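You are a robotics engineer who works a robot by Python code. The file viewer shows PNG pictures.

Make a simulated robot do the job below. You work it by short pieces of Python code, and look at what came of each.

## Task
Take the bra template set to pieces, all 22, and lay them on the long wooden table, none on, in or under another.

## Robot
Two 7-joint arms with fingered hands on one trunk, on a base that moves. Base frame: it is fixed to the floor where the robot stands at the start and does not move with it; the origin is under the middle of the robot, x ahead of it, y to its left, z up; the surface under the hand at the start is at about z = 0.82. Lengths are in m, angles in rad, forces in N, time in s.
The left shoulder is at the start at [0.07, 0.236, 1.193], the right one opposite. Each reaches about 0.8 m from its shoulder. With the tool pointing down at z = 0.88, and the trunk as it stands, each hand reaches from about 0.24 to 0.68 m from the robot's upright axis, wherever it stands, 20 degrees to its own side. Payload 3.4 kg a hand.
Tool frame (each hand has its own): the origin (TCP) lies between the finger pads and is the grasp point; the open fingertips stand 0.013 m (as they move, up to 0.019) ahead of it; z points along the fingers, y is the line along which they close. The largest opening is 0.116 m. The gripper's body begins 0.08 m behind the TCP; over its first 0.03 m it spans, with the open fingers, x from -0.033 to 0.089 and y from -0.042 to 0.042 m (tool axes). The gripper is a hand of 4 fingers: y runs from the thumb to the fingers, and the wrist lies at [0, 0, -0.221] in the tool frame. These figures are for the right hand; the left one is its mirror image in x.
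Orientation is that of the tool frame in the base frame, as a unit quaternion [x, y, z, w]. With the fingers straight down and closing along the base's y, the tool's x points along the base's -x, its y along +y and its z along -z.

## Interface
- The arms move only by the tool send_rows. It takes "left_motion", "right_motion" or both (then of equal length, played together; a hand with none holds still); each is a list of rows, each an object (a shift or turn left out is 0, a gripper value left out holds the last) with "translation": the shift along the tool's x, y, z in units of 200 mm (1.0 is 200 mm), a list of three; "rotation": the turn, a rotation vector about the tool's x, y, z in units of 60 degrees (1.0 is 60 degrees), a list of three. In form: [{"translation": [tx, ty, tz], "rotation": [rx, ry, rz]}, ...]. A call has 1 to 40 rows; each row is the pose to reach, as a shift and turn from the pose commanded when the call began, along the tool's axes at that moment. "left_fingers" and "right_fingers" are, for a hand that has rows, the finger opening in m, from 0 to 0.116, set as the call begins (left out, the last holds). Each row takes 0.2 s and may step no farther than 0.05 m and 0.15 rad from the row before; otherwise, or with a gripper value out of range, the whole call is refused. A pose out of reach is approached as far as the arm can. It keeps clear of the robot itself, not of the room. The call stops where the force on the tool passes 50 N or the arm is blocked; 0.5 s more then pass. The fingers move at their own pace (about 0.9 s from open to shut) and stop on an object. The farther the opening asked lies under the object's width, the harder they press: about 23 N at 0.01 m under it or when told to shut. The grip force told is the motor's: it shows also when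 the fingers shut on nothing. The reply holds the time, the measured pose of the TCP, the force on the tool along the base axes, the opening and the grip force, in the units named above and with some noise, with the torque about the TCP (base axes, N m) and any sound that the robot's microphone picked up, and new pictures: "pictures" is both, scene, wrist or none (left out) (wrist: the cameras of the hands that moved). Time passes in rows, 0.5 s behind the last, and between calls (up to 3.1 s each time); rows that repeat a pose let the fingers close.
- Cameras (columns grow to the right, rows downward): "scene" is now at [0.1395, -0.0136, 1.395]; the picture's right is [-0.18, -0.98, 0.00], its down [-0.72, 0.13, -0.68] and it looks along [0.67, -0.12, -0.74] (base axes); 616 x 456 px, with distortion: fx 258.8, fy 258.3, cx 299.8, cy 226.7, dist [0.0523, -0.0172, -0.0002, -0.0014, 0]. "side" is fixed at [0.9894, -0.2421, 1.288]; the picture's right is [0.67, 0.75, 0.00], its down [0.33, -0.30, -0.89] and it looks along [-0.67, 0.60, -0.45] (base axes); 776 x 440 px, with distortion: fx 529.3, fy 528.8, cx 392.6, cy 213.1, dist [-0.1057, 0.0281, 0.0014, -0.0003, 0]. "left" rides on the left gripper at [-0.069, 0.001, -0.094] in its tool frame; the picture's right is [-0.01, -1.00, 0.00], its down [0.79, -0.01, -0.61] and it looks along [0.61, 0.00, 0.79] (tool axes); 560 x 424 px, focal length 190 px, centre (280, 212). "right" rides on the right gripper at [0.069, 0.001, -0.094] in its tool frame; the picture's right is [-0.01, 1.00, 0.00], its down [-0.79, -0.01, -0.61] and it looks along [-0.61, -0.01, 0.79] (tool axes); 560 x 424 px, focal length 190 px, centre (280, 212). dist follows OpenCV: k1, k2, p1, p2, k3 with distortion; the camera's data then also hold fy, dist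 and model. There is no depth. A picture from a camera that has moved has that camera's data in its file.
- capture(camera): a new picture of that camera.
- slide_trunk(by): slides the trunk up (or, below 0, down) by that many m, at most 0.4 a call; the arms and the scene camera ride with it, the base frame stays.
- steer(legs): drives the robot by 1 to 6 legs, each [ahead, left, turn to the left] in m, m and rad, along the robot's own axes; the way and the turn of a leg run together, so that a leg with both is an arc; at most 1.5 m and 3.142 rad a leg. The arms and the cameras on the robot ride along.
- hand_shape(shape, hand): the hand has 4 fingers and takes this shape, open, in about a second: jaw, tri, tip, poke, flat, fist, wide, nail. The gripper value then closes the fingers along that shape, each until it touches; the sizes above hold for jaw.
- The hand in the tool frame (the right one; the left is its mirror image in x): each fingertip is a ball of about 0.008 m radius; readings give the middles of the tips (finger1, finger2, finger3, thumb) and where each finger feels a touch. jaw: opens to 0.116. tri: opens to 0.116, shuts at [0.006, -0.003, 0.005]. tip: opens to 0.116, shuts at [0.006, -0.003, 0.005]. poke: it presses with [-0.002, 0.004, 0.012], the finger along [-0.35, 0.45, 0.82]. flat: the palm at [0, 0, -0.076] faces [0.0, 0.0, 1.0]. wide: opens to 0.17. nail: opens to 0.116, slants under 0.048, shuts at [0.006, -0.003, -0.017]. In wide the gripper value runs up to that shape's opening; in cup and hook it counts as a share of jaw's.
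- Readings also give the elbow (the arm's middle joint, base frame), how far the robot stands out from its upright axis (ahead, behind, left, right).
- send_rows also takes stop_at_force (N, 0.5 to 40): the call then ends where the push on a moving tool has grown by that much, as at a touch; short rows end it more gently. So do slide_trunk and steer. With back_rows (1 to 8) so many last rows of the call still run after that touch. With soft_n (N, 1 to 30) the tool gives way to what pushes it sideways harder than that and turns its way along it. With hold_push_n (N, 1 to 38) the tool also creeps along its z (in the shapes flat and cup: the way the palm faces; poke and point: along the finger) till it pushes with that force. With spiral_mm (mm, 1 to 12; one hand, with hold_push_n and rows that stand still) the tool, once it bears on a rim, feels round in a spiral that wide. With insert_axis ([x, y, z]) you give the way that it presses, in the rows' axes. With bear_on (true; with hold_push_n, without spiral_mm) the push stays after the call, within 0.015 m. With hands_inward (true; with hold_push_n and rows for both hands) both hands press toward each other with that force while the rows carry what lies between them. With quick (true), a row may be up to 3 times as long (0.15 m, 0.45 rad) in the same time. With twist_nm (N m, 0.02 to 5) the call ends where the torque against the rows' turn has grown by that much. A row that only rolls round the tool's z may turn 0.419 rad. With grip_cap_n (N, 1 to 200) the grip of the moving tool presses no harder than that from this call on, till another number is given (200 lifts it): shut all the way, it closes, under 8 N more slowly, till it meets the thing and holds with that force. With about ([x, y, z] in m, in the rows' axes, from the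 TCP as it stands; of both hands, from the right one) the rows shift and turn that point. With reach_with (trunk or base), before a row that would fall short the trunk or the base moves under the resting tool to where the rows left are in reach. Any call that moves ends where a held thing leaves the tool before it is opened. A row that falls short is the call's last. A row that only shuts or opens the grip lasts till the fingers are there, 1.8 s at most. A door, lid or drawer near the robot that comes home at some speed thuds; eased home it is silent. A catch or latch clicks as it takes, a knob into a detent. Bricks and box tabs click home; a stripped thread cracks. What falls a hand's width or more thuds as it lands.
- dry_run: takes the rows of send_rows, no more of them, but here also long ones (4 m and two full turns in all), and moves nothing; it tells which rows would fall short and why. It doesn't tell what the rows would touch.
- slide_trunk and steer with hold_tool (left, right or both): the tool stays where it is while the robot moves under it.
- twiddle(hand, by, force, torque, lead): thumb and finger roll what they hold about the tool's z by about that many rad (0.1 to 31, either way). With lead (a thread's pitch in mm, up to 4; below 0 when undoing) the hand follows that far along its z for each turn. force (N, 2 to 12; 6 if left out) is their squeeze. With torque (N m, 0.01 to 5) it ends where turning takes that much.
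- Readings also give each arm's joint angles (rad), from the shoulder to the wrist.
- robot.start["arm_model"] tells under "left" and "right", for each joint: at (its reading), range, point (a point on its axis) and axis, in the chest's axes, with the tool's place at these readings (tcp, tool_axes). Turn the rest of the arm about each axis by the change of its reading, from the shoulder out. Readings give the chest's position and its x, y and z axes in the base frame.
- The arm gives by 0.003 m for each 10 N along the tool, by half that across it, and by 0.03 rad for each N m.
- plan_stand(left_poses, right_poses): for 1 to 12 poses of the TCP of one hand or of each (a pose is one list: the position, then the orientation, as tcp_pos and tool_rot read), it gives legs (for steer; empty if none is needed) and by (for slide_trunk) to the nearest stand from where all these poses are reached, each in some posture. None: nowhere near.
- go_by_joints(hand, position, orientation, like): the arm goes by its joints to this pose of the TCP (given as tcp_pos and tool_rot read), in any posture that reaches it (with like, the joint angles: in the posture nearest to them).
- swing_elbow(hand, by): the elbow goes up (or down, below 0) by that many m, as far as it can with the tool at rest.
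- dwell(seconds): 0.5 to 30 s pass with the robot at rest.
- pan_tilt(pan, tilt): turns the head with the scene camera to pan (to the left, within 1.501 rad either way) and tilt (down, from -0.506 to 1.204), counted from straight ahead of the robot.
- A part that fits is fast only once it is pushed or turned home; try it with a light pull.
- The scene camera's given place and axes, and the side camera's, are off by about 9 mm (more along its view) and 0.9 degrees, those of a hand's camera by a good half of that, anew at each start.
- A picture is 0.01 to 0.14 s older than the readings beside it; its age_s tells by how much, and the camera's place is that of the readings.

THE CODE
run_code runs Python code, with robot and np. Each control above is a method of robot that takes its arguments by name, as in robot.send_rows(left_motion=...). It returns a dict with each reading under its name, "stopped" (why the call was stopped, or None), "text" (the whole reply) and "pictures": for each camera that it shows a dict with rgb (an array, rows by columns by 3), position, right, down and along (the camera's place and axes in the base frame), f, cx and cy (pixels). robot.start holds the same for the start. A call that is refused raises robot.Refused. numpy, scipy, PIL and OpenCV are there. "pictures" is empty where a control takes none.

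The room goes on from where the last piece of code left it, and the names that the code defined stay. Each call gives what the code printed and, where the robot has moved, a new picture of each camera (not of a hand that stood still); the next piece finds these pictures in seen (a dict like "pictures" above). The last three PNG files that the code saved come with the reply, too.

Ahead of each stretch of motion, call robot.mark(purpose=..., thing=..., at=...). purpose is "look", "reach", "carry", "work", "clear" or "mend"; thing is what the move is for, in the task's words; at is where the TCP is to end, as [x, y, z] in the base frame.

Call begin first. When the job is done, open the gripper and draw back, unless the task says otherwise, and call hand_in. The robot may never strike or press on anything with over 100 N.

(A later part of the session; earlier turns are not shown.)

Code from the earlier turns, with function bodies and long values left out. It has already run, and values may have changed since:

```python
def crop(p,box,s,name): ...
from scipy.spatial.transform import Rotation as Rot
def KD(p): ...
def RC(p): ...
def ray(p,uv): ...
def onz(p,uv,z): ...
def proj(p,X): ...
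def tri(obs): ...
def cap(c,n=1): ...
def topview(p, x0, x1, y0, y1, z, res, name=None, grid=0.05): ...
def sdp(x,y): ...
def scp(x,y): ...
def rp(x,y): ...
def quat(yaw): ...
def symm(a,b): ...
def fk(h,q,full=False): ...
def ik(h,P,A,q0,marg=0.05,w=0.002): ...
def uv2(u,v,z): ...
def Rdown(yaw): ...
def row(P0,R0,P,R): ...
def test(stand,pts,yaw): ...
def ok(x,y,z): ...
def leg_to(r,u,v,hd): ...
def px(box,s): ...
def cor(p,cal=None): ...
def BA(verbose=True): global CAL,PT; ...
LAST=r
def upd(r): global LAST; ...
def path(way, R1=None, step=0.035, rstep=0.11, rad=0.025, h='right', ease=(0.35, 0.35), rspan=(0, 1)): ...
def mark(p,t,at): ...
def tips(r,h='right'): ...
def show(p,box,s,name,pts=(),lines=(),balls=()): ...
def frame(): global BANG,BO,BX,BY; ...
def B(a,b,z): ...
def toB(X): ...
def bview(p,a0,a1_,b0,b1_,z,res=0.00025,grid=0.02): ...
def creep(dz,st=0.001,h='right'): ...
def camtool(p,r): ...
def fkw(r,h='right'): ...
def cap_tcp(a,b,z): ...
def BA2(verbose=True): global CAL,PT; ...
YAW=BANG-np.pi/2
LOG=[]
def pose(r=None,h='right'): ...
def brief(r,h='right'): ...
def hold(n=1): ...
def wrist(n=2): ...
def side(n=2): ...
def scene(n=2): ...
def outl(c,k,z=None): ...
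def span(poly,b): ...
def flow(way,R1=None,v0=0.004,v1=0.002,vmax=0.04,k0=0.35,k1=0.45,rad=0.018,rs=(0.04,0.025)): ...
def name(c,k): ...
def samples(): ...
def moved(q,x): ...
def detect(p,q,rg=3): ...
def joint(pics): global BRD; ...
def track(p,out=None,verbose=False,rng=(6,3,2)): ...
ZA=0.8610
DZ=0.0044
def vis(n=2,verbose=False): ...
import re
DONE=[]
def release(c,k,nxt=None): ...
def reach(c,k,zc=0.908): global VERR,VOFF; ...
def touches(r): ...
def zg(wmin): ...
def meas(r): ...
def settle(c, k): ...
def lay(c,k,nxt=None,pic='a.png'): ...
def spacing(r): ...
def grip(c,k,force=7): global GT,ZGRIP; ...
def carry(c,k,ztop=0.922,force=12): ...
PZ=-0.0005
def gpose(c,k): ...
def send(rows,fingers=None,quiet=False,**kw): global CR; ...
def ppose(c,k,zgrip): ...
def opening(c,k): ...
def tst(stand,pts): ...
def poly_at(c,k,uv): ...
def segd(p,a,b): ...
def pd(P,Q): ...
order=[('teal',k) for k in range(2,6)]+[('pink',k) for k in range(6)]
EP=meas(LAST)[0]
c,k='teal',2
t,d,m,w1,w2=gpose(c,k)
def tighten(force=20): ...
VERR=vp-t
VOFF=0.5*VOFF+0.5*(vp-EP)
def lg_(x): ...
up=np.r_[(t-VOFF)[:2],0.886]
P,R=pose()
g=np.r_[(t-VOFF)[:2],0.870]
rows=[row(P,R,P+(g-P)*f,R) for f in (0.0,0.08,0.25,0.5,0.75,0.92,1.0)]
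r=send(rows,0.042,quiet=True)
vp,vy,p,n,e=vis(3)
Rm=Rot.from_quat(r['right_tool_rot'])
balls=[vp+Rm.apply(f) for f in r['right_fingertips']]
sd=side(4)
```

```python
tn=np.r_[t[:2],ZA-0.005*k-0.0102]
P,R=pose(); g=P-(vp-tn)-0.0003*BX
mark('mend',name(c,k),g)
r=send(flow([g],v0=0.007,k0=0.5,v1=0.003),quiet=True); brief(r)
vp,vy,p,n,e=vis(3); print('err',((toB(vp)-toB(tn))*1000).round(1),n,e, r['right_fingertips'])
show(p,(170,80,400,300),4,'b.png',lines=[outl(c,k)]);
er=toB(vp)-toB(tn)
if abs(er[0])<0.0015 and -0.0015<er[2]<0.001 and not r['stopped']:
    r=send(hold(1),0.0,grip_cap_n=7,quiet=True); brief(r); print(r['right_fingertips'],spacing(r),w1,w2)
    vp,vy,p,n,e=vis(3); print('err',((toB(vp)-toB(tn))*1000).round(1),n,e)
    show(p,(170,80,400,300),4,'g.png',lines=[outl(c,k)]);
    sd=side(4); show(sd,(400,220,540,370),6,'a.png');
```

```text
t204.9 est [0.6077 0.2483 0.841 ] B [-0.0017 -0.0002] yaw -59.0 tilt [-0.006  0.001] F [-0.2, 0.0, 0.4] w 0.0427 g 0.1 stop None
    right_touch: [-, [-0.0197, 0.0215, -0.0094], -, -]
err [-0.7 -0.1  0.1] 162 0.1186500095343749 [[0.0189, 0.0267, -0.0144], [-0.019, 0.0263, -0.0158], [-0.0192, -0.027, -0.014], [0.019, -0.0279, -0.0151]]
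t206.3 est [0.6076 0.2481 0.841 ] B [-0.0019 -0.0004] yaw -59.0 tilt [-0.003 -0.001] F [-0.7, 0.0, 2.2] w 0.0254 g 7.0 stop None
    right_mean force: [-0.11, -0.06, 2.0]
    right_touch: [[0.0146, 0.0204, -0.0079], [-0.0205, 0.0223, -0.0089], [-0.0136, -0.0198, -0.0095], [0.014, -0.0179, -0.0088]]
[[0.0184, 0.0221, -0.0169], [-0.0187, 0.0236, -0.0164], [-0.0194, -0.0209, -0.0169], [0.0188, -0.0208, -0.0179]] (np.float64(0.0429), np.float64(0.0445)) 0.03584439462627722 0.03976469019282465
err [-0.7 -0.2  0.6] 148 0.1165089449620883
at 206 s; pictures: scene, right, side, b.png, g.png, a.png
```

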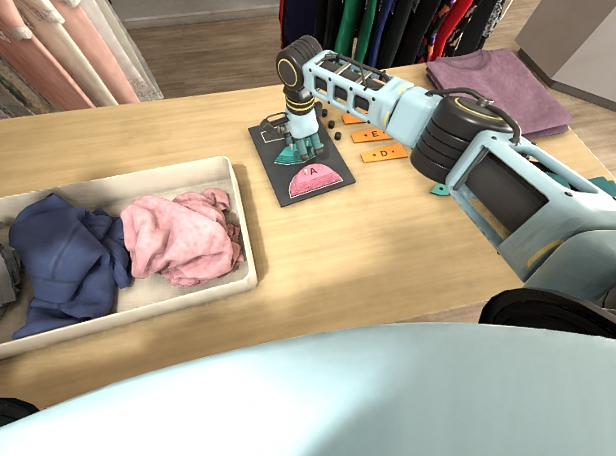

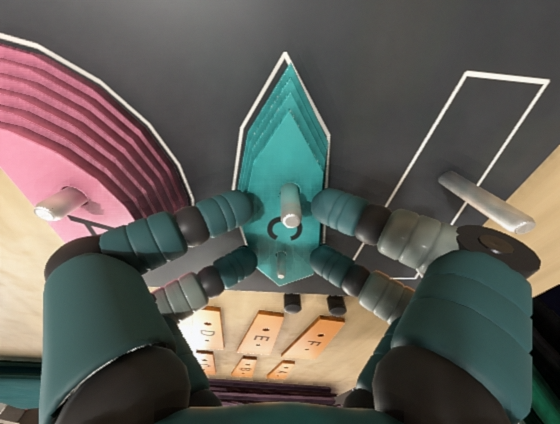

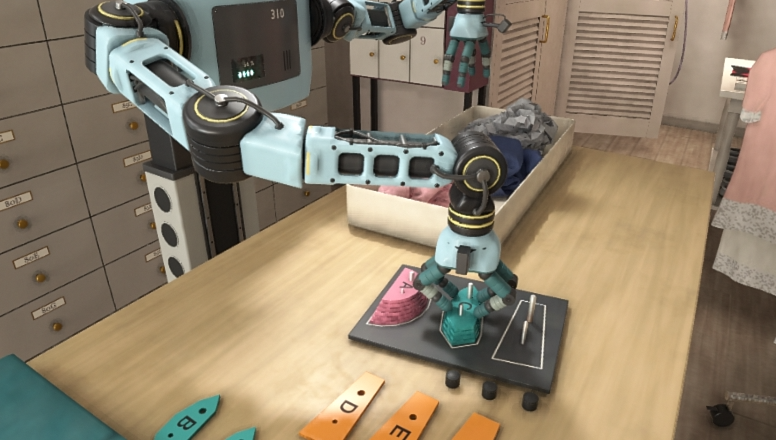

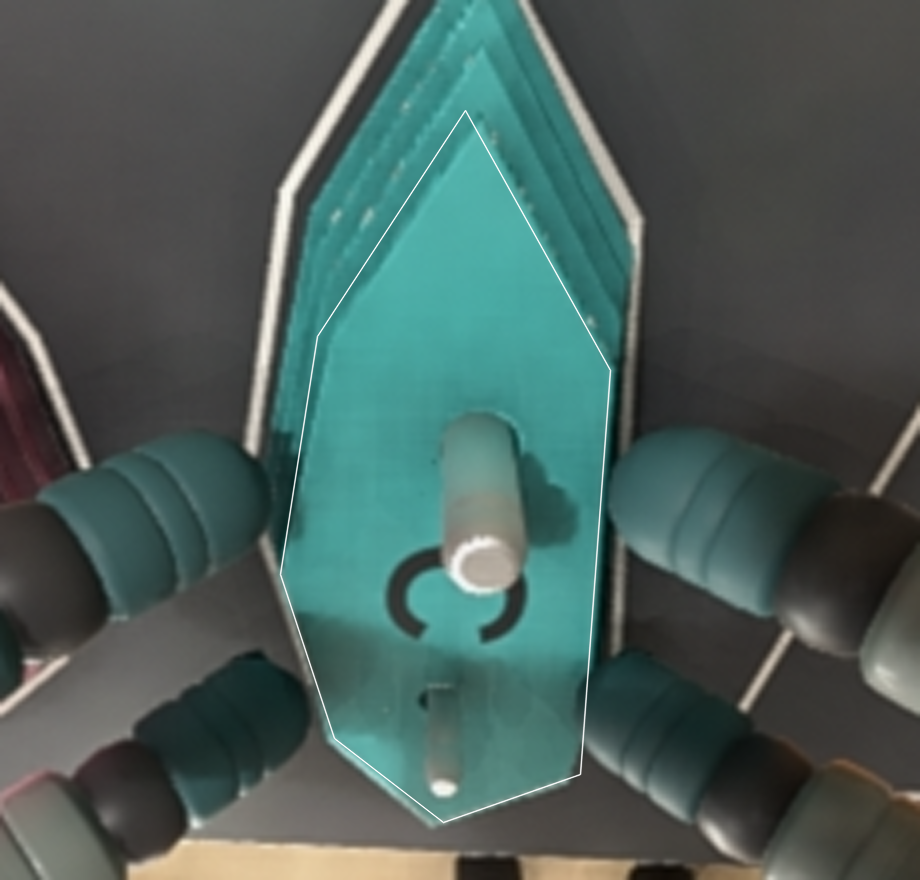

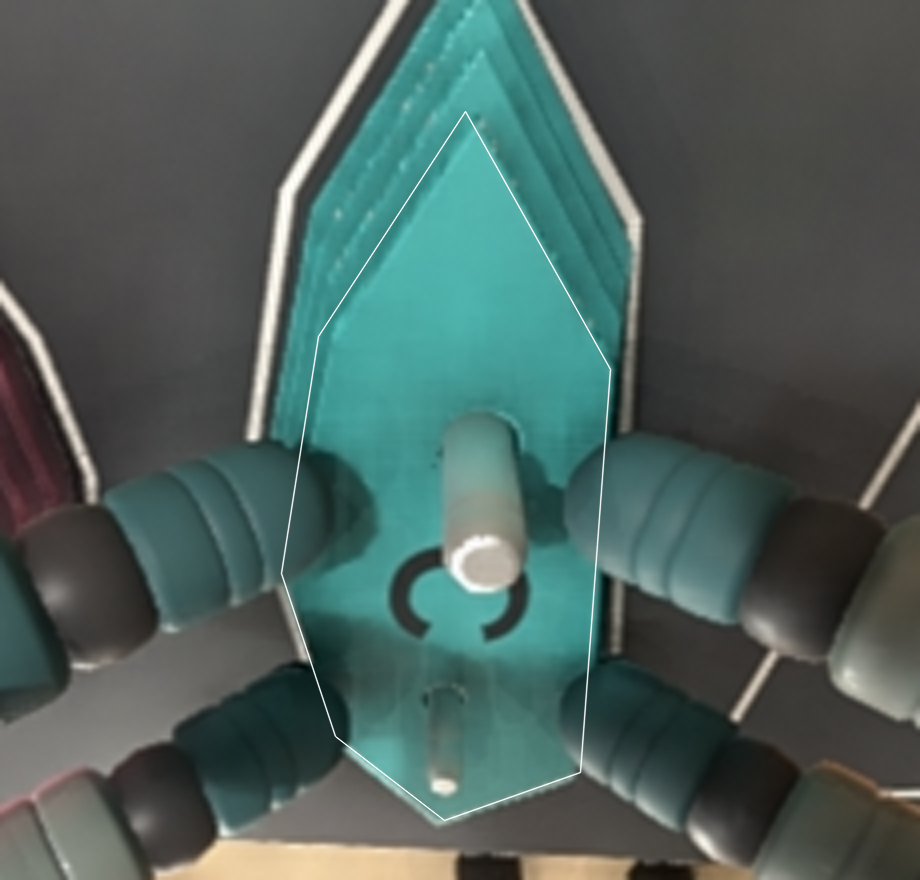

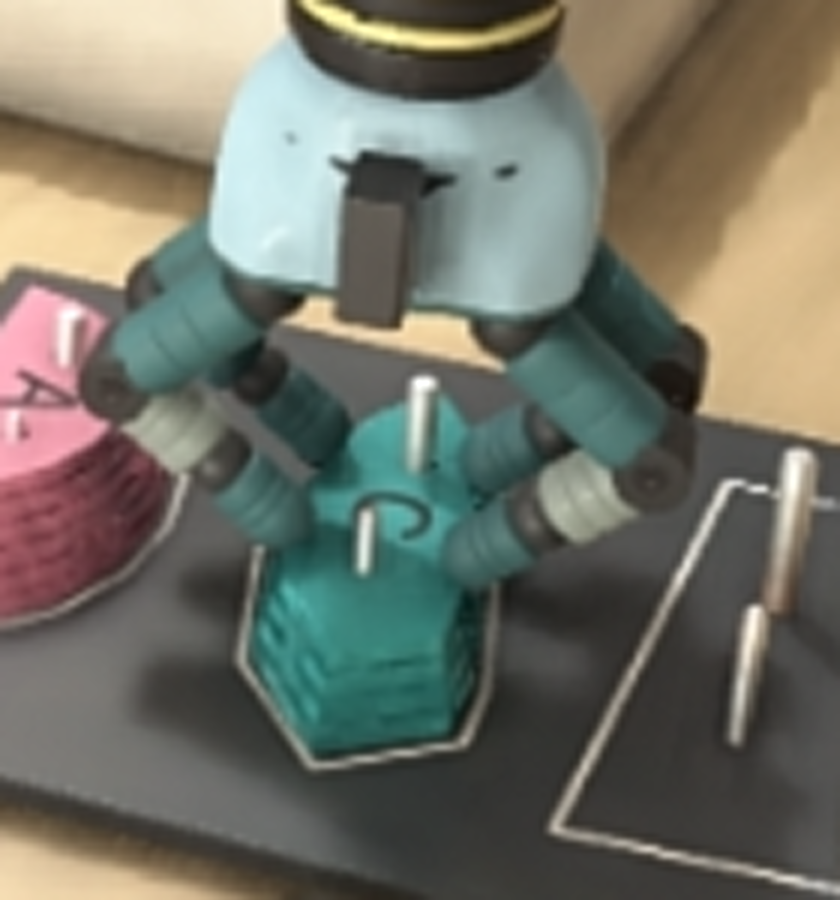

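```python
ZGRIP=vp[2]; P,R=pose(); pp,Rp=ppose(c,k,ZGRIP); mark('carry',name(c,k),pp)
r=send(flow([P+[0,0,0.02]],v0=0.002,k0=0.33,v1=0.006,k1=0.6),quiet=True); brief(r); print(r['right_fingertips'],spacing(r))
vp,vy,p,n,e=vis(3); print('err',((toB(vp)-toB(tn))*1000).round(1),n,e)
show(p,(170,80,400,300),4,'g.png',lines=[outl(c,k,ZA-0.005*k+DZ+vp[2]-ZGRIP)]);
sd=side(4); show(sd,(400,220,540,370),6,'a.png');
```

```text
t208.1 est [0.6076 0.2482 0.861 ] B [-0.0018 -0.0003] yaw -58.8 tilt [-0.002  0.001] F [-1.8, -0.6, -0.5] w 0.0274 g 7.2 stop None
    right_touch: [[0.0137, 0.0197, -0.0076], [-0.0217, 0.0234, -0.0075], [-0.0139, -0.0191, -0.0093], [0.0141, -0.0186, -0.0094]]
[[0.0184, 0.0221, -0.0169], [-0.0181, 0.0235, -0.0161], [-0.0194, -0.0209, -0.0169], [0.0188, -0.0208, -0.0179]] (np.float64(0.0429), np.float64(0.044399999999999995))
err [ 0.  -0.1 19.5] 167 0.16318764926482185
at 208 s; pictures: scene, right, side, g.png, a.png
```

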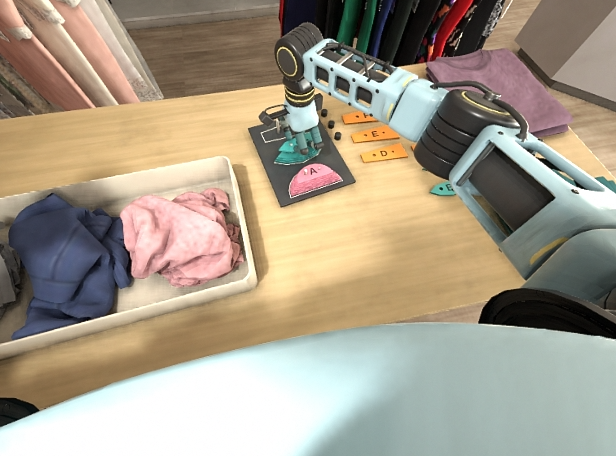

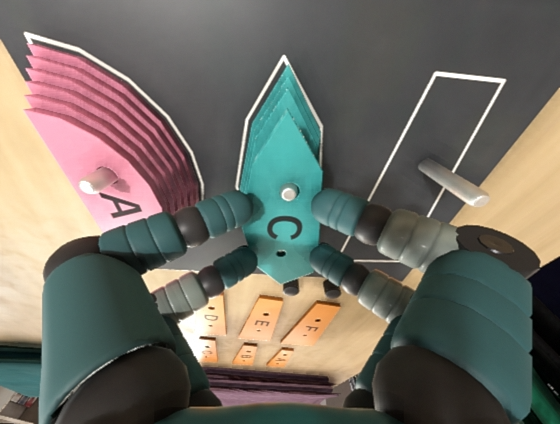

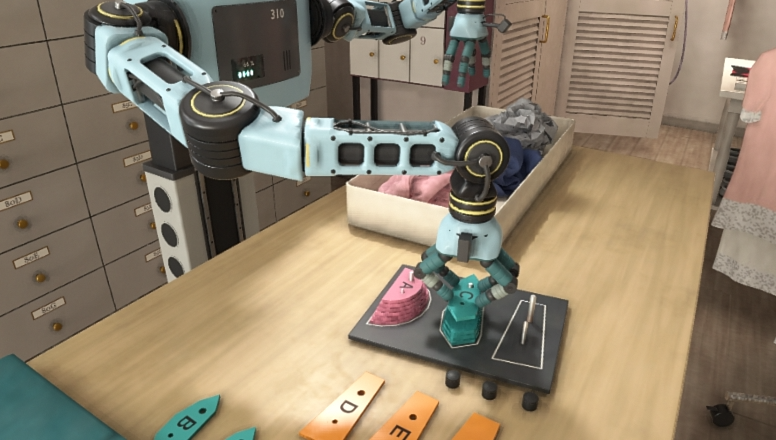

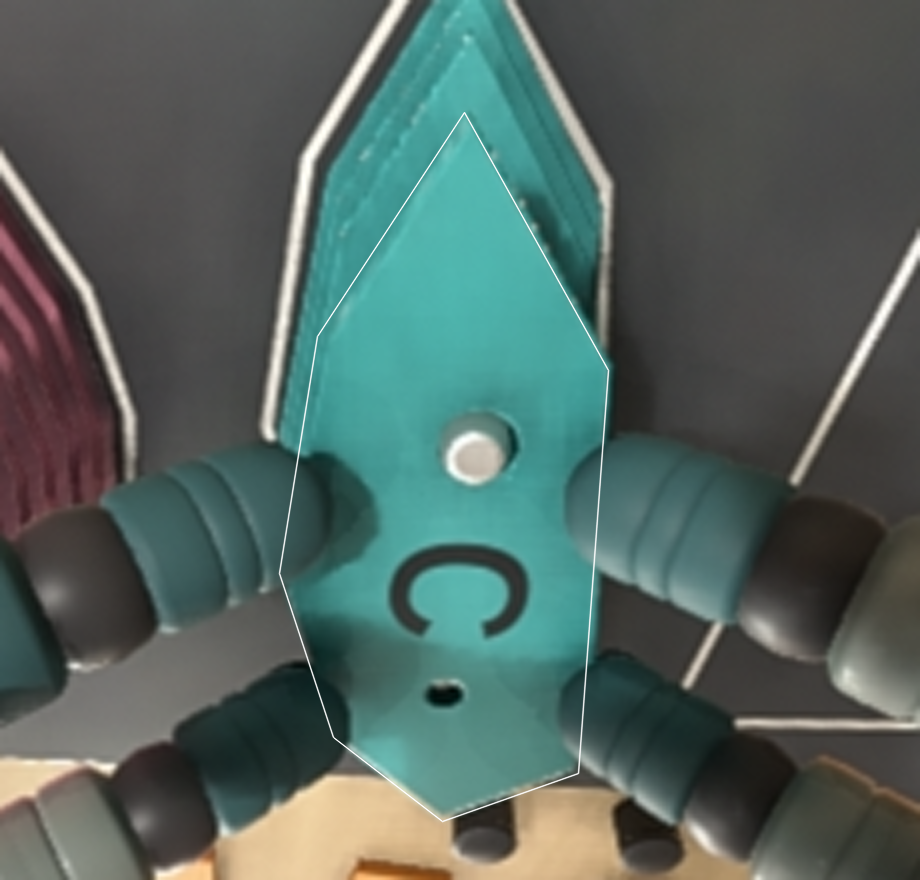

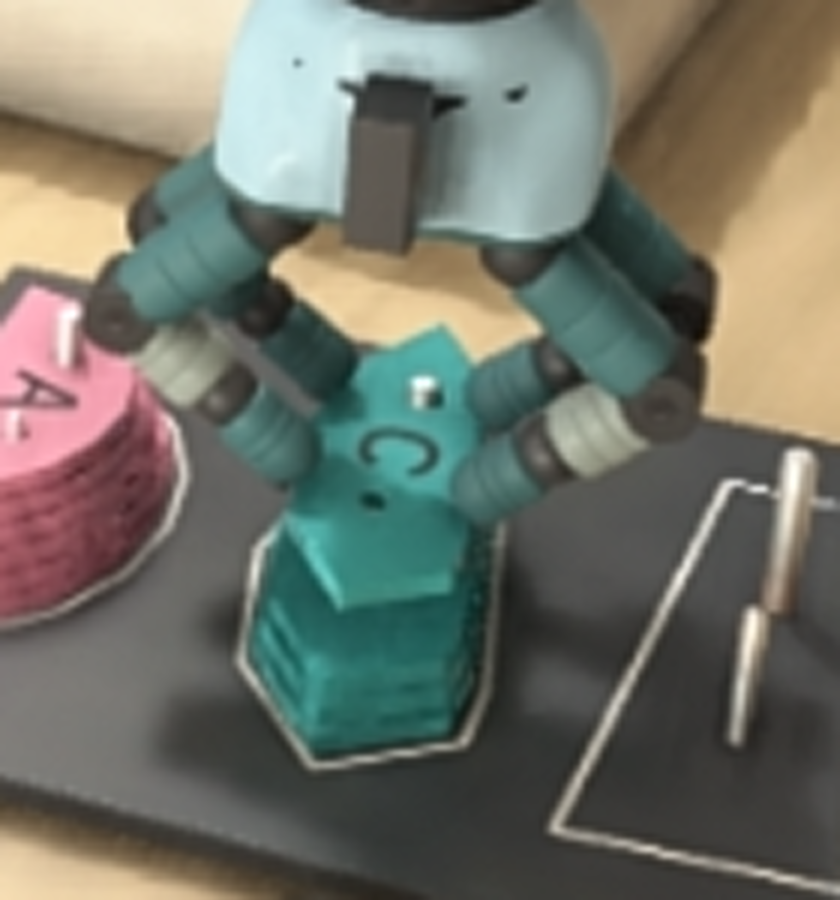

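```python
def zg(wmin): return -0.0106
def opening(c,k): return max(gpose(c,k)[3:])+0.002
def carry(c,k,ztop=0.902,v0=0.002):
    t,Rp=ppose(c,k,ZGRIP); t[2]+=PZ; P,R=pose(); mark('carry',name(c,k),t); s0=np.array(spacing(LAST))
    rows=flow([[P[0],P[1],ztop],[t[0],t[1],0.862],t],Rp,v0=v0,k0=0.33,v1=0.002,k1=0.5,rad=0.018,rs=(ztop-0.015-P[2],0.025))
    dr=robot.dry_run(right_motion=rows)['text']; assert 'short' not in dr,dr
    r=send(rows,quiet=True); T=touches(r)
    print('carry',c,k,len(rows),'rows; est-target mm',((EP-t)*1000).round(1),'F',r['right_ft_force'],'g',r['right_grasp_force'],'tips',np.round(spacing(r),4),'touch',T,'stop',r['stopped'],re.findall('heard.*',r['text']))
    assert not r['stopped'] and np.abs(np.array(spacing(r))-s0).max()<0.005
    return r
r=carry(c,k,v0=0.007); w=wrist(2); show(w,(100,60,460,340),2.5,'a.png'); print(r['right_fingertips'],EP)
```

```text
carry teal 2 20 rows; est-target mm [-2.  -0.5 -0.2] F [-0.2, 0.5, 3.0] g 7.2 tips [0.0423 0.0444] touch [[0.0139, 0.0204, -0.0089], [-0.0217, 0.0222, -0.008], [-0.0139, -0.0187, -0.009], [0.0145, -0.0175, -0.0088]] stop None []
[[0.0191, 0.0215, -0.0182], [-0.0181, 0.0235, -0.0161], [-0.0194, -0.0209, -0.0169], [0.0188, -0.0208, -0.0179]] [ 0.4591 -0.1456  0.8157]
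at 213 s; pictures: scene, right, side, a.png
```

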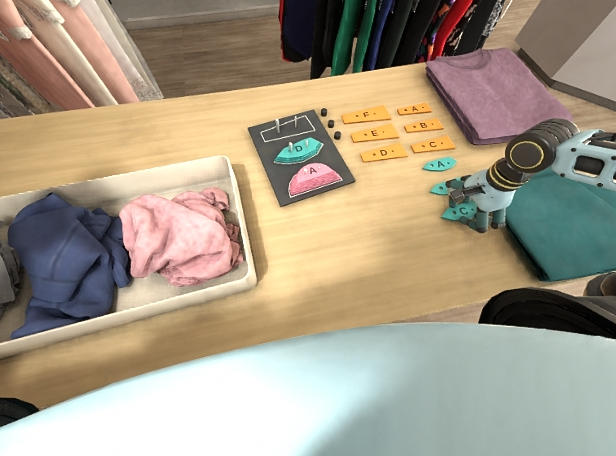

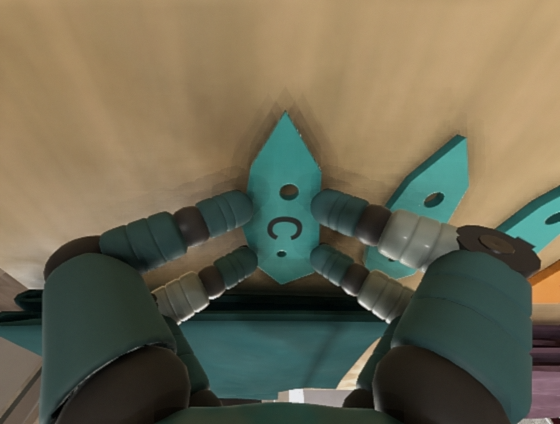

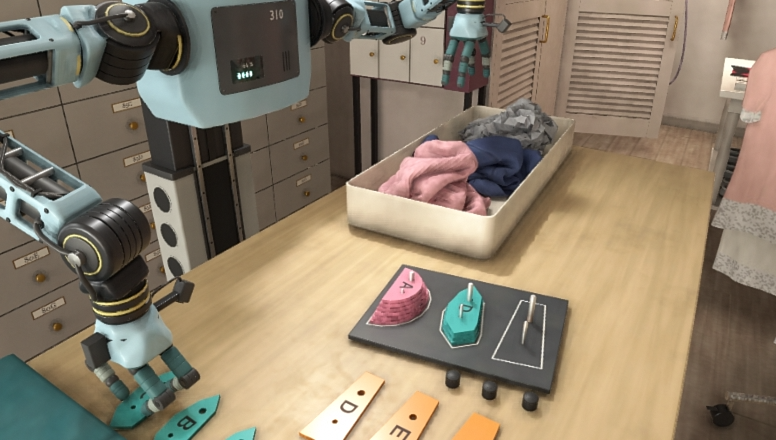

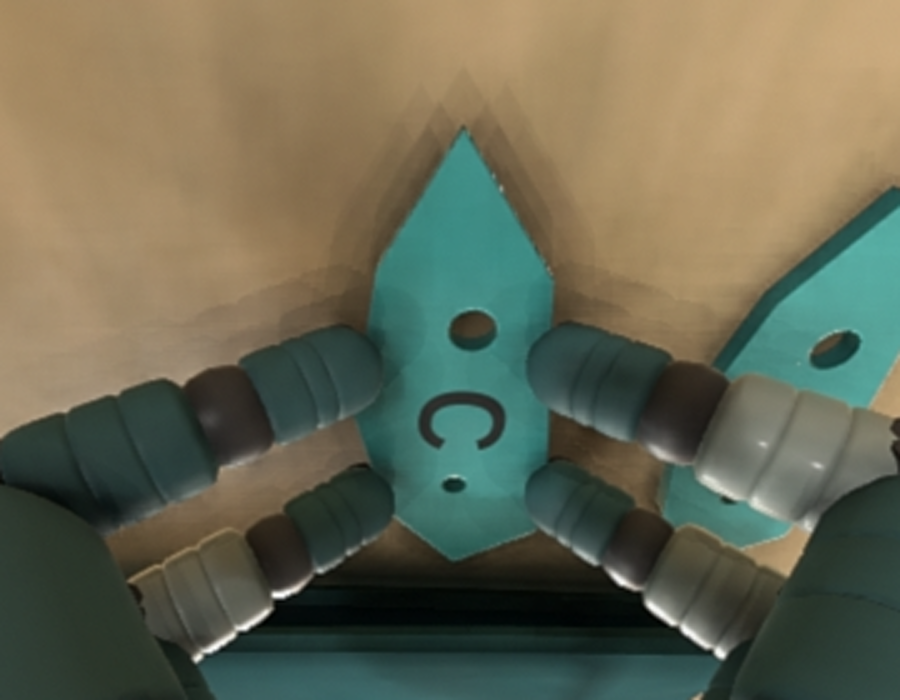

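```python
release(c,k,('pink',0)); print(LAST['right_fingertips'])
w=wrist(3); q=cor(w); Rm=Rot.from_quat(LAST['right_tool_rot'])
show(w,(300,150,560,340),4,'a.png')
for nm,px,xx in [('pip disc',(503,243),0.028),('pip outer',(551,262),0.028),('dip',(381,221),0.019),('tip',(338,206),0.019)]:
    dvec=Rm.inv().apply(ray(q,px)); o=Rm.inv().apply(q['position']-EP); print(nm,(o+dvec*(xx-o[0])/dvec[0]).round(4))
for kk in order[1:]: print(kk,toB(gpose(*kk)[0]).round(4),round(opening(*kk),4))
```

```text
released teal 2 F [-4.1, -1.4, 10.2] w 0.043 [None, [-0.0166, 0.0334, 0.0008], None, None]
[[0.0191, 0.026, -0.0157], [-0.0194, 0.0332, -0.0089], [-0.0195, -0.0268, -0.0149], [0.0187, -0.0266, -0.0147]]
pip disc [[ 0.028  -0.0376 -0.1289]]
pip outer [[ 0.028  -0.0376 -0.1289]]
dip [[ 0.019  -0.0466 -0.1379]]
tip [[ 0.019  -0.0466 -0.1379]]
('teal', 3) [-0.0015 -0.0002  0.8354] 0.0449
('teal', 4) [-0.0017 -0.0002  0.8304] 0.0481
('teal', 5) [-0.002  -0.0002  0.8254] 0.0513
('pink', 0) [-0.0907 -0.      0.8504] 0.0382
('pink', 1) [-0.0905 -0.      0.8454] 0.0423
('pink', 2) [-0.0903  0.      0.8404] 0.0465
('pink', 3) [-0.0901  0.      0.8354] 0.0506
('pink', 4) [-0.0899  0.      0.8304] 0.0548
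('pink', 5) [-0.0899 -0.      0.8254] 0.0585
at 214 s; pictures: scene, right, side, a.png
```

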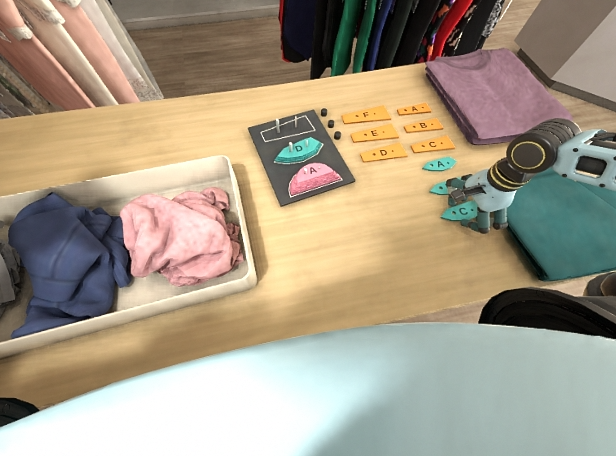

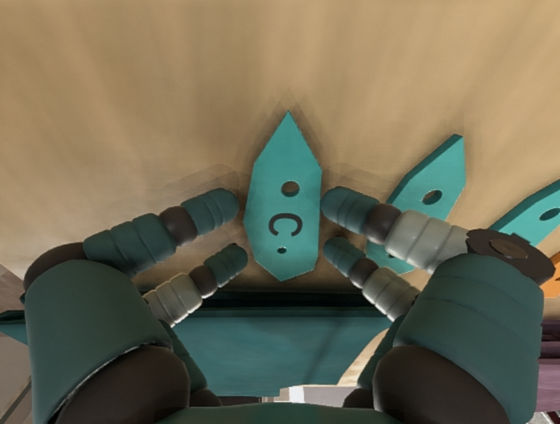

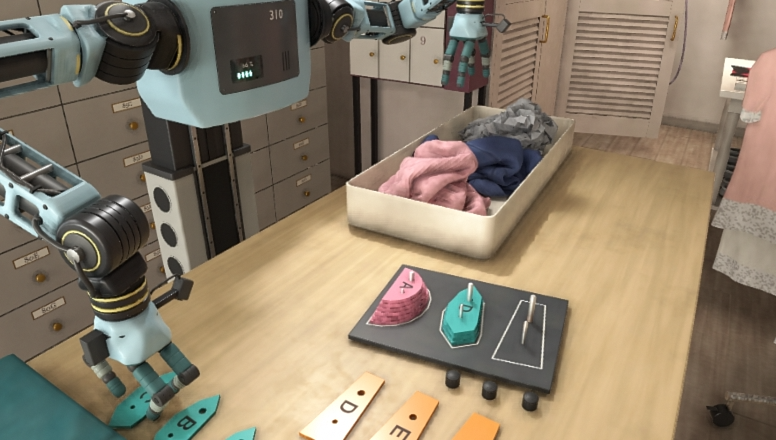

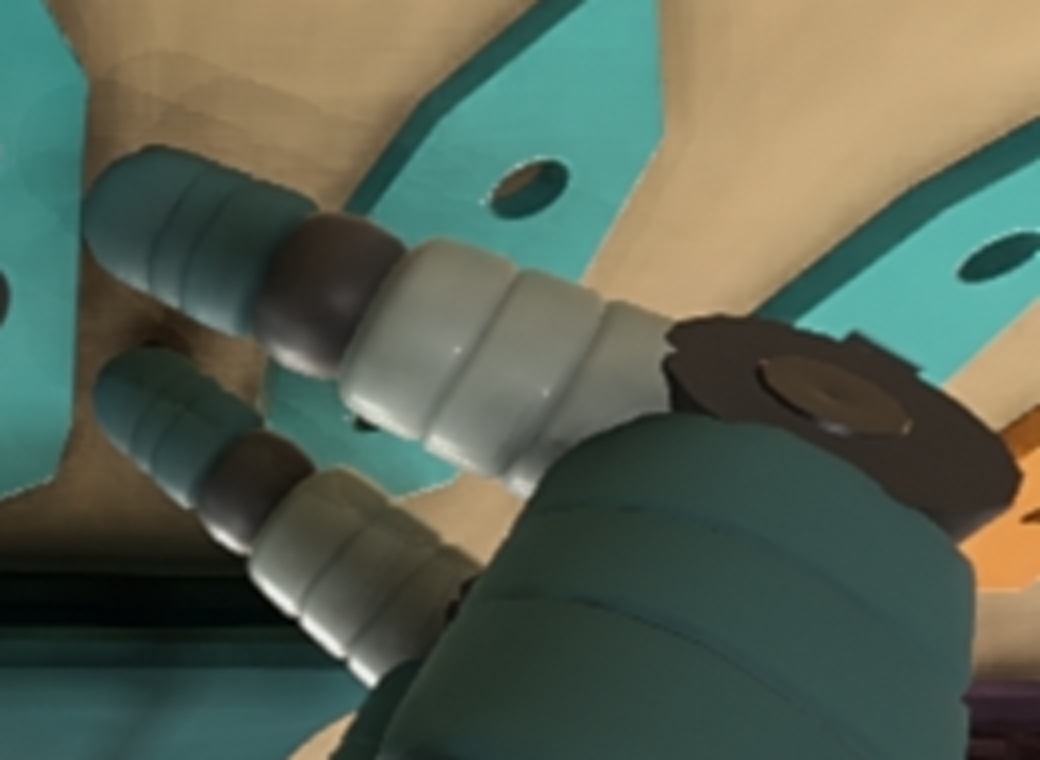

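```python
for nm,px,xx in [('pip disc',(508,248),0.029),('pip outer',(555,268),0.029),('pip inner',(466,238),0.029),('dip',(382,222),0.019),('tip',(338,205),0.019),('prox outer',(543,320),0.019),('L pip',(24,285),0.019),('L dip',(175,224),0.019),('L tip',(222,205),0.019)]:
    dvec=Rm.inv().apply(ray(q,px).ravel()); o=Rm.inv().apply(q['position']-EP); print(nm,(o+dvec*(xx-o[0])/dvec[0]).round(4))
def opening(c,k): return min(max(gpose(c,k)[3:])+0.002,0.047)
def reach(c,k,zc=0.888,first=(),op=None):
    global VOFF,VERR
    t,d,m,w1,w2=gpose(c,k); P,R=pose(); g=t-VOFF; mark('reach',name(c,k),g)
    rows=list(first)+flow([[P[0],P[1],zc-0.012],[g[0],g[1],zc+0.004],g],Rdown(YAW+d),v0=0.006,k0=0.5,v1=0.003,rs=(0.02,0.025))
    dr=robot.dry_run(right_motion=rows)['text']; assert 'short' not in dr,dr
    r=send(rows,opening(c,k) if op is None else op,quiet=True); assert not r['stopped'],r['stopped']
    vp,vy,p,n,e=vis(2); VERR=vp-t; VOFF=0.5*VOFF+0.5*(vp-EP)
    print('reach',c,k,len(rows),'rows; err mm',((toB(vp)-toB(t))*1000).round(1),'yaw err %.1f'%np.degrees(vy-YAW-d),'n',n,'res %.2f'%e,'F',r['right_ft_force'],'touch',r.get('right_touch'),'voff',(VOFF*1000).round(1),'tips',(np.array(r['right_fingertips'])[:,1:]*1000).round(1).tolist())
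    show(p,(170,80,400,300),3,'b.png',lines=[outl(c,k)])
    assert n>60 and e<0.3
    return p
VOFF=np.array([0.0002,0.0,0.0003])
c,k='pink',0
p=reach(c,k,zc=0.895)
```

```text
pip disc [ 0.029   0.0581 -0.0578]
pip outer [ 0.029   0.0629 -0.064 ]
pip inner [ 0.029   0.0504 -0.0541]
dip [ 0.019   0.039  -0.0352]
tip [ 0.019   0.0252 -0.0234]
prox outer [ 0.019   0.0607 -0.0709]
L pip [ 0.019  -0.0721 -0.0602]
L dip [ 0.019  -0.0407 -0.0345]
L tip [ 0.019  -0.0255 -0.022 ]
reach pink 0 18 rows; err mm [ 2.8 -0.5 -1.4] yaw err -0.1 n 148 res 0.09 F [-1.4, -0.2, 0.9] touch [None, None, [-0.0188, -0.0199, -0.0119], [0.019, -0.0191, -0.0124]] voff [ 0.5  0.1 -0.2] tips [[25.8, -16.8], [25.8, -16.0], [-26.1, -16.0], [-26.1, -16.1]]
at 218 s; pictures: scene, right, side, b.png
```

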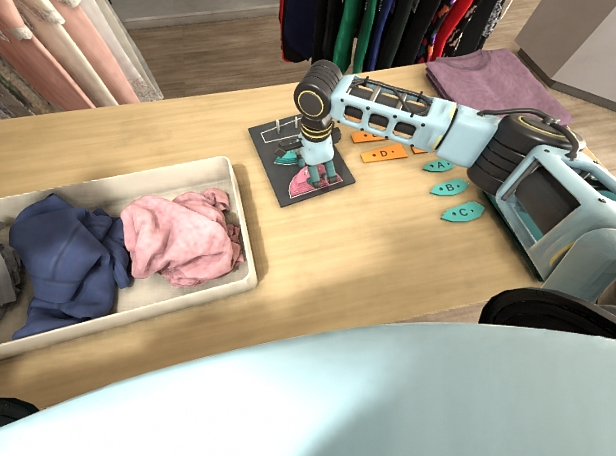

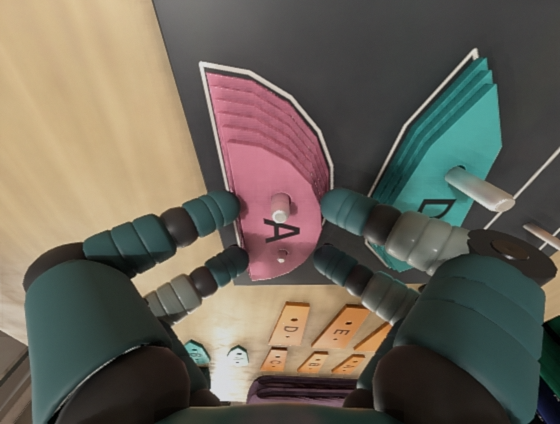

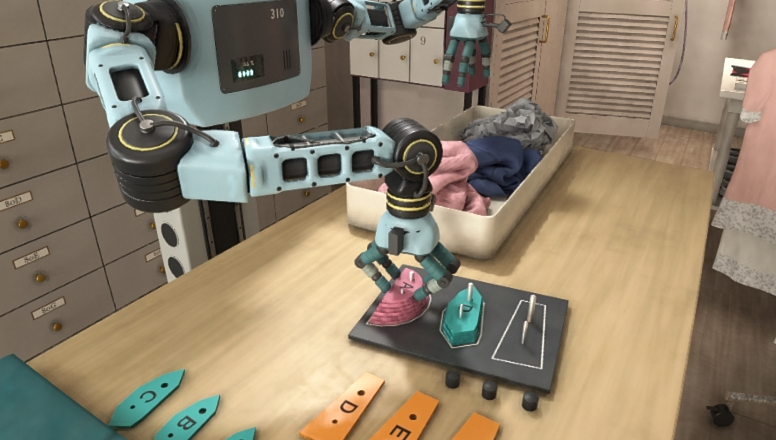

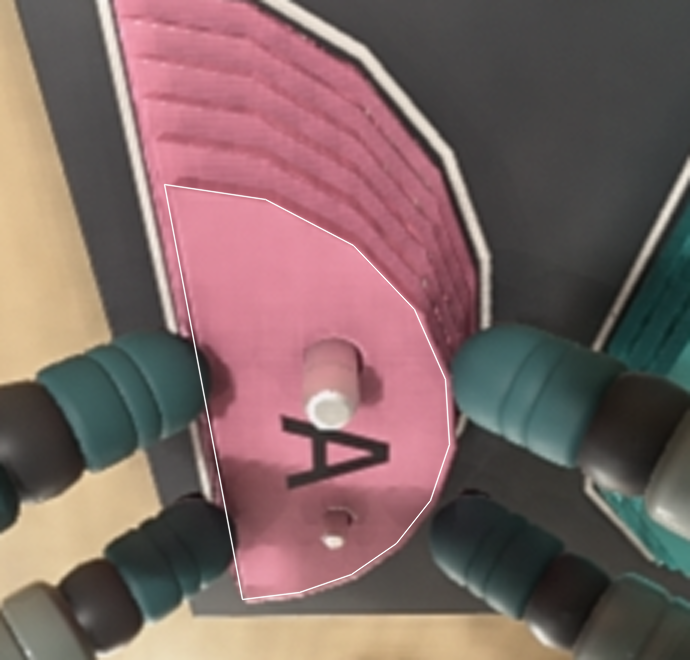

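```python
H0=0.0044
def grip(c,k,force=7,h0=None):
    global ZGRIP,GT
    h0=H0 if h0 is None else h0
    t,d,m,w1,w2=gpose(c,k); P,R=pose(); top=ZA-0.005*k
    zt=np.mean(np.array(LAST['right_fingertips'])[:,2])
    e=VERR.copy(); e-=BY*(e@BY)*(abs(e@BY)<0.002); e[2]=VERR[2]+t[2]-(top+h0+zt)
    print('   h now %.1f'%((e[2]+h0)*1000),'a err %.1f'%(e@BX*1000))
    if e[2]>0.0009 or e[2]<-0.0011 or abs(e@BX)>0.0015:
        send([row(P,R,P-e,R)]*2,quiet=True); vp=vis(2)[0]; print('   trimmed',(e*1000).round(1),'-> a err %.1f'%((vp-t)@BX*1000),'h %.1f'%((vp[2]-zt-top)*1000))
    r=send(hold(1),0.0,grip_cap_n=force,quiet=True); T=touches(r); GT=T; s1,s2=spacing(r)
    vp,vy,p,n,e=vis(2); ZGRIP=vp[2]; f=np.array(r['right_fingertips'])
    print('grip',c,k,'expect %.4f %.4f tips %.4f %.4f'%(w1,w2,s1,s2),'touch',T,'g',r['right_grasp_force'],'F',r['right_ft_force'],r.get('right_mean force'),'err',((toB(vp)-toB(t))*1000).round(1),'h',((vp[2]-f[:,2]-top)*1000).round(1),'touch depth',[None if x is None else round((top-vp[2]+x[2])*1000,1) for x in T])
    show(p,(170,80,400,300),3,'g.png',lines=[outl(c,k)])
    assert r['right_grasp_force']>4 and 0.001<s1-w1<0.0095 and 0.001<s2-w2<0.0095,'grip'
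    return p
p=grip(c,k)
```

```text
h now 4.3 a err 2.8
   trimmed [ 2.5  1.2 -0.1] -> a err 0.3 h 3.7
grip pink 0 expect 0.0362 0.0362 tips 0.0429 0.0437 touch [[0.0145, 0.0196, -0.0103], [-0.014, 0.0194, -0.0093], [-0.0178, -0.0188, -0.0102], [0.0193, -0.0193, -0.0099]] g 6.7 F [1.3, 1.9, 2.9] [0.76, 0.34, 1.37] err [ 0.3 -0.2 -0.6] h [7.1 6.6 8.1 7.7] touch depth [np.float64(0.9), np.float64(1.9), np.float64(1.0), np.float64(1.3)]
at 220 s; pictures: scene, right, side, g.png
```

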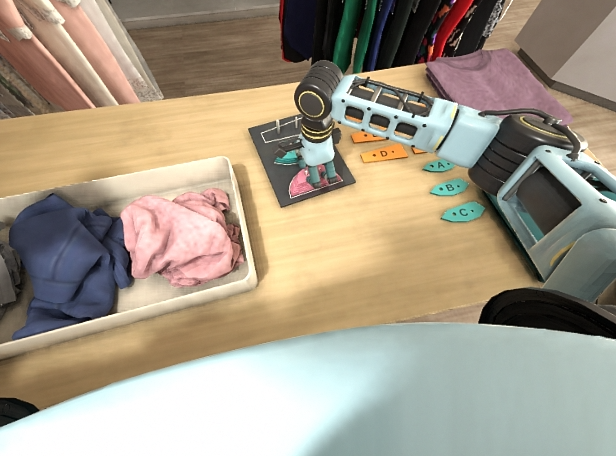

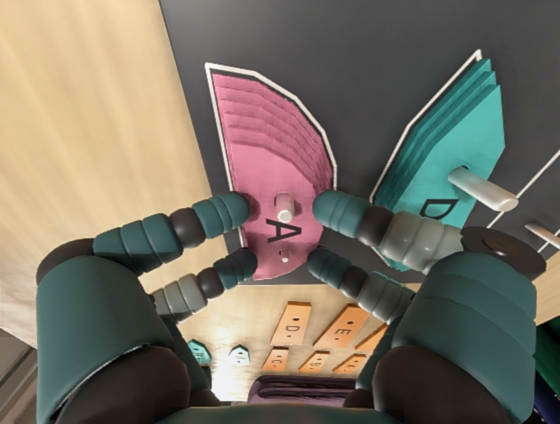

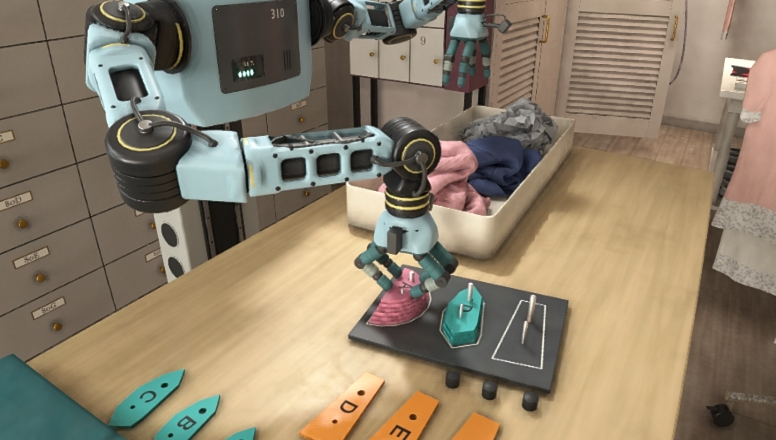

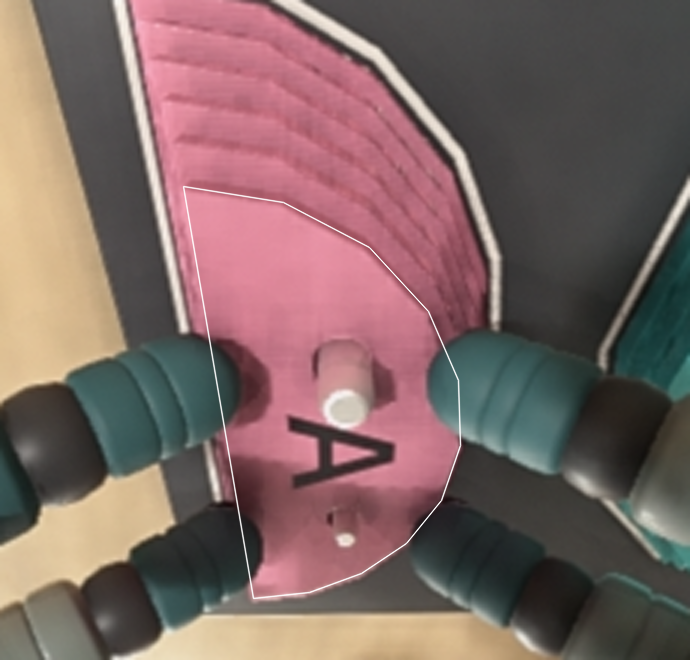

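```python
def release(c,k,nxt=None,rise=0.012):
    P,R=pose(); mark('clear',name(c,k),P+[0,0,rise]); o=opening(c,k)
    if nxt and 0<opening(*nxt)-o<0.006: o=opening(*nxt)
    rows=[row(P,R,P+[0,0,z],R) for z in (0.0004,0.0014,0.005,rise)]
    r=send(rows,o,quiet=True); DONE.append((c,k)); print('released',c,k,'F',r['right_ft_force'],'w',r['right_width'],r.get('right_touch'),r['stopped'],re.findall('heard.*',r['text']))
    w=wrist(2); show(w,(100,60,460,340),2,'c.png')
PZ=0.0
r=carry(c,k,ztop=0.900); print(EP); w=wrist(2); show(w,(100,60,460,340),2,'a.png')
settle(c,k); release(c,k,('pink',1))
```

```text
carry pink 0 16 rows; est-target mm [-0.1  0.2 -0.1] F [0.0, -0.2, 0.6] g 7.2 tips [0.0429 0.0433] touch [[0.0136, 0.021, -0.009], [-0.0137, 0.0202, -0.0092], [-0.0171, -0.019, -0.0088], [0.0198, -0.0189, -0.0093]] stop None []
[0.3966 0.2322 0.8148]
released pink 0 F [0.4, -0.3, 0.0] w 0.0422 None None []
at 226 s; pictures: scene, right, side, a.png, c.png
```

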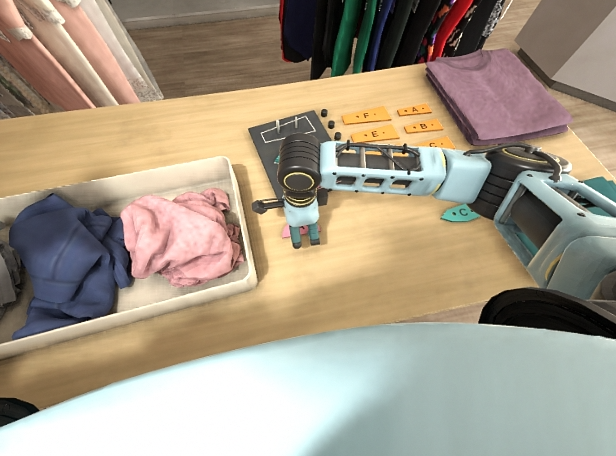

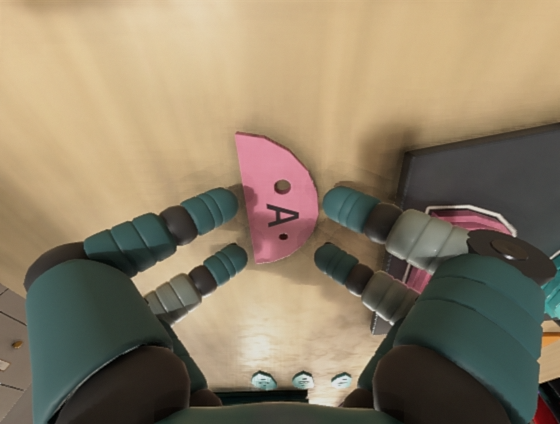

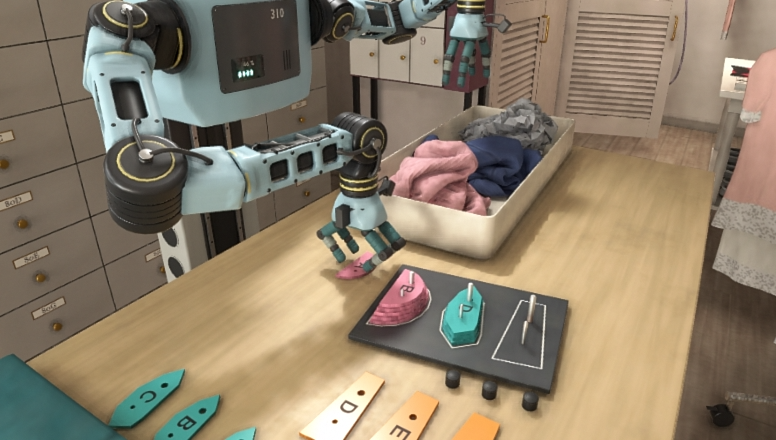

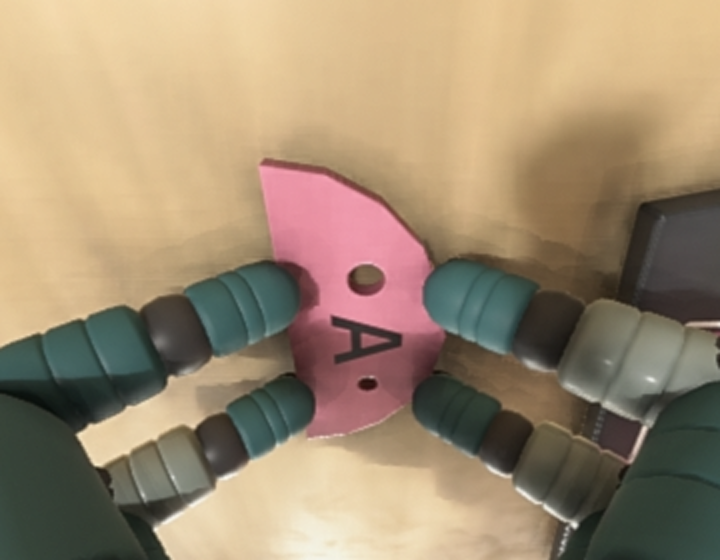

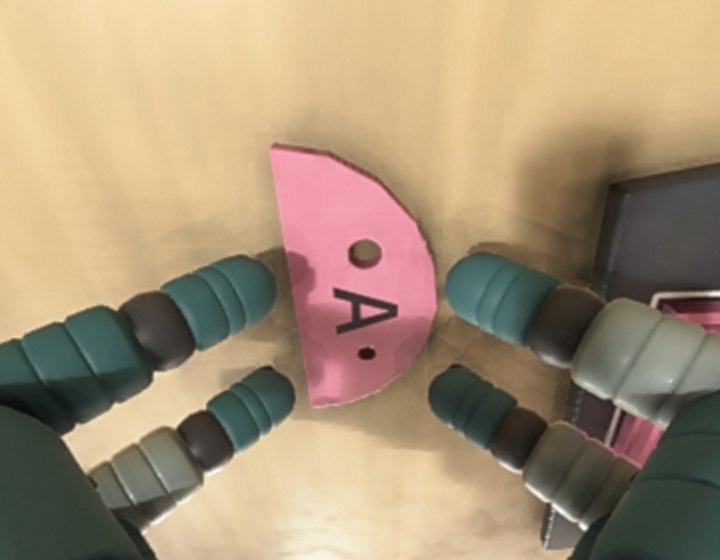

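```python
def zg(wmin): return float(np.interp(wmin,[0.036,0.040],[-0.0114,-0.0106]))
c,k='pink',1
p=reach(c,k); p=grip(c,k)
```

```text
reach pink 1 11 rows; err mm [-0.2  0.6  0.6] yaw err -0.0 n 141 res 0.09 F [1.7, -0.1, 2.7] touch [[0.0169, 0.0223, -0.01], [-0.0168, 0.023, -0.0101], None, None] voff [0.4 0.3 0. ] tips [[26.8, -15.4], [26.2, -16.2], [-26.9, -14.5], [-27.1, -14.9]]
   h now 5.2 a err -0.2
grip pink 1 expect 0.0403 0.0403 tips 0.0477 0.0462 touch [[0.0171, 0.0229, -0.0099], [-0.017, 0.024, -0.0094], [-0.0189, -0.0179, -0.0089], [0.019, -0.0189, -0.0106]] g 6.7 F [-0.3, -0.3, 2.1] [0.03, -0.1, 2.96] err [-0.9  0.7  0.3] h [5.1 5.9 6.7 6.6] touch depth [np.float64(0.4), np.float64(0.9), np.float64(1.4), np.float64(-0.3)]
at 229 s; pictures: scene, right, side, b.png, g.png
```

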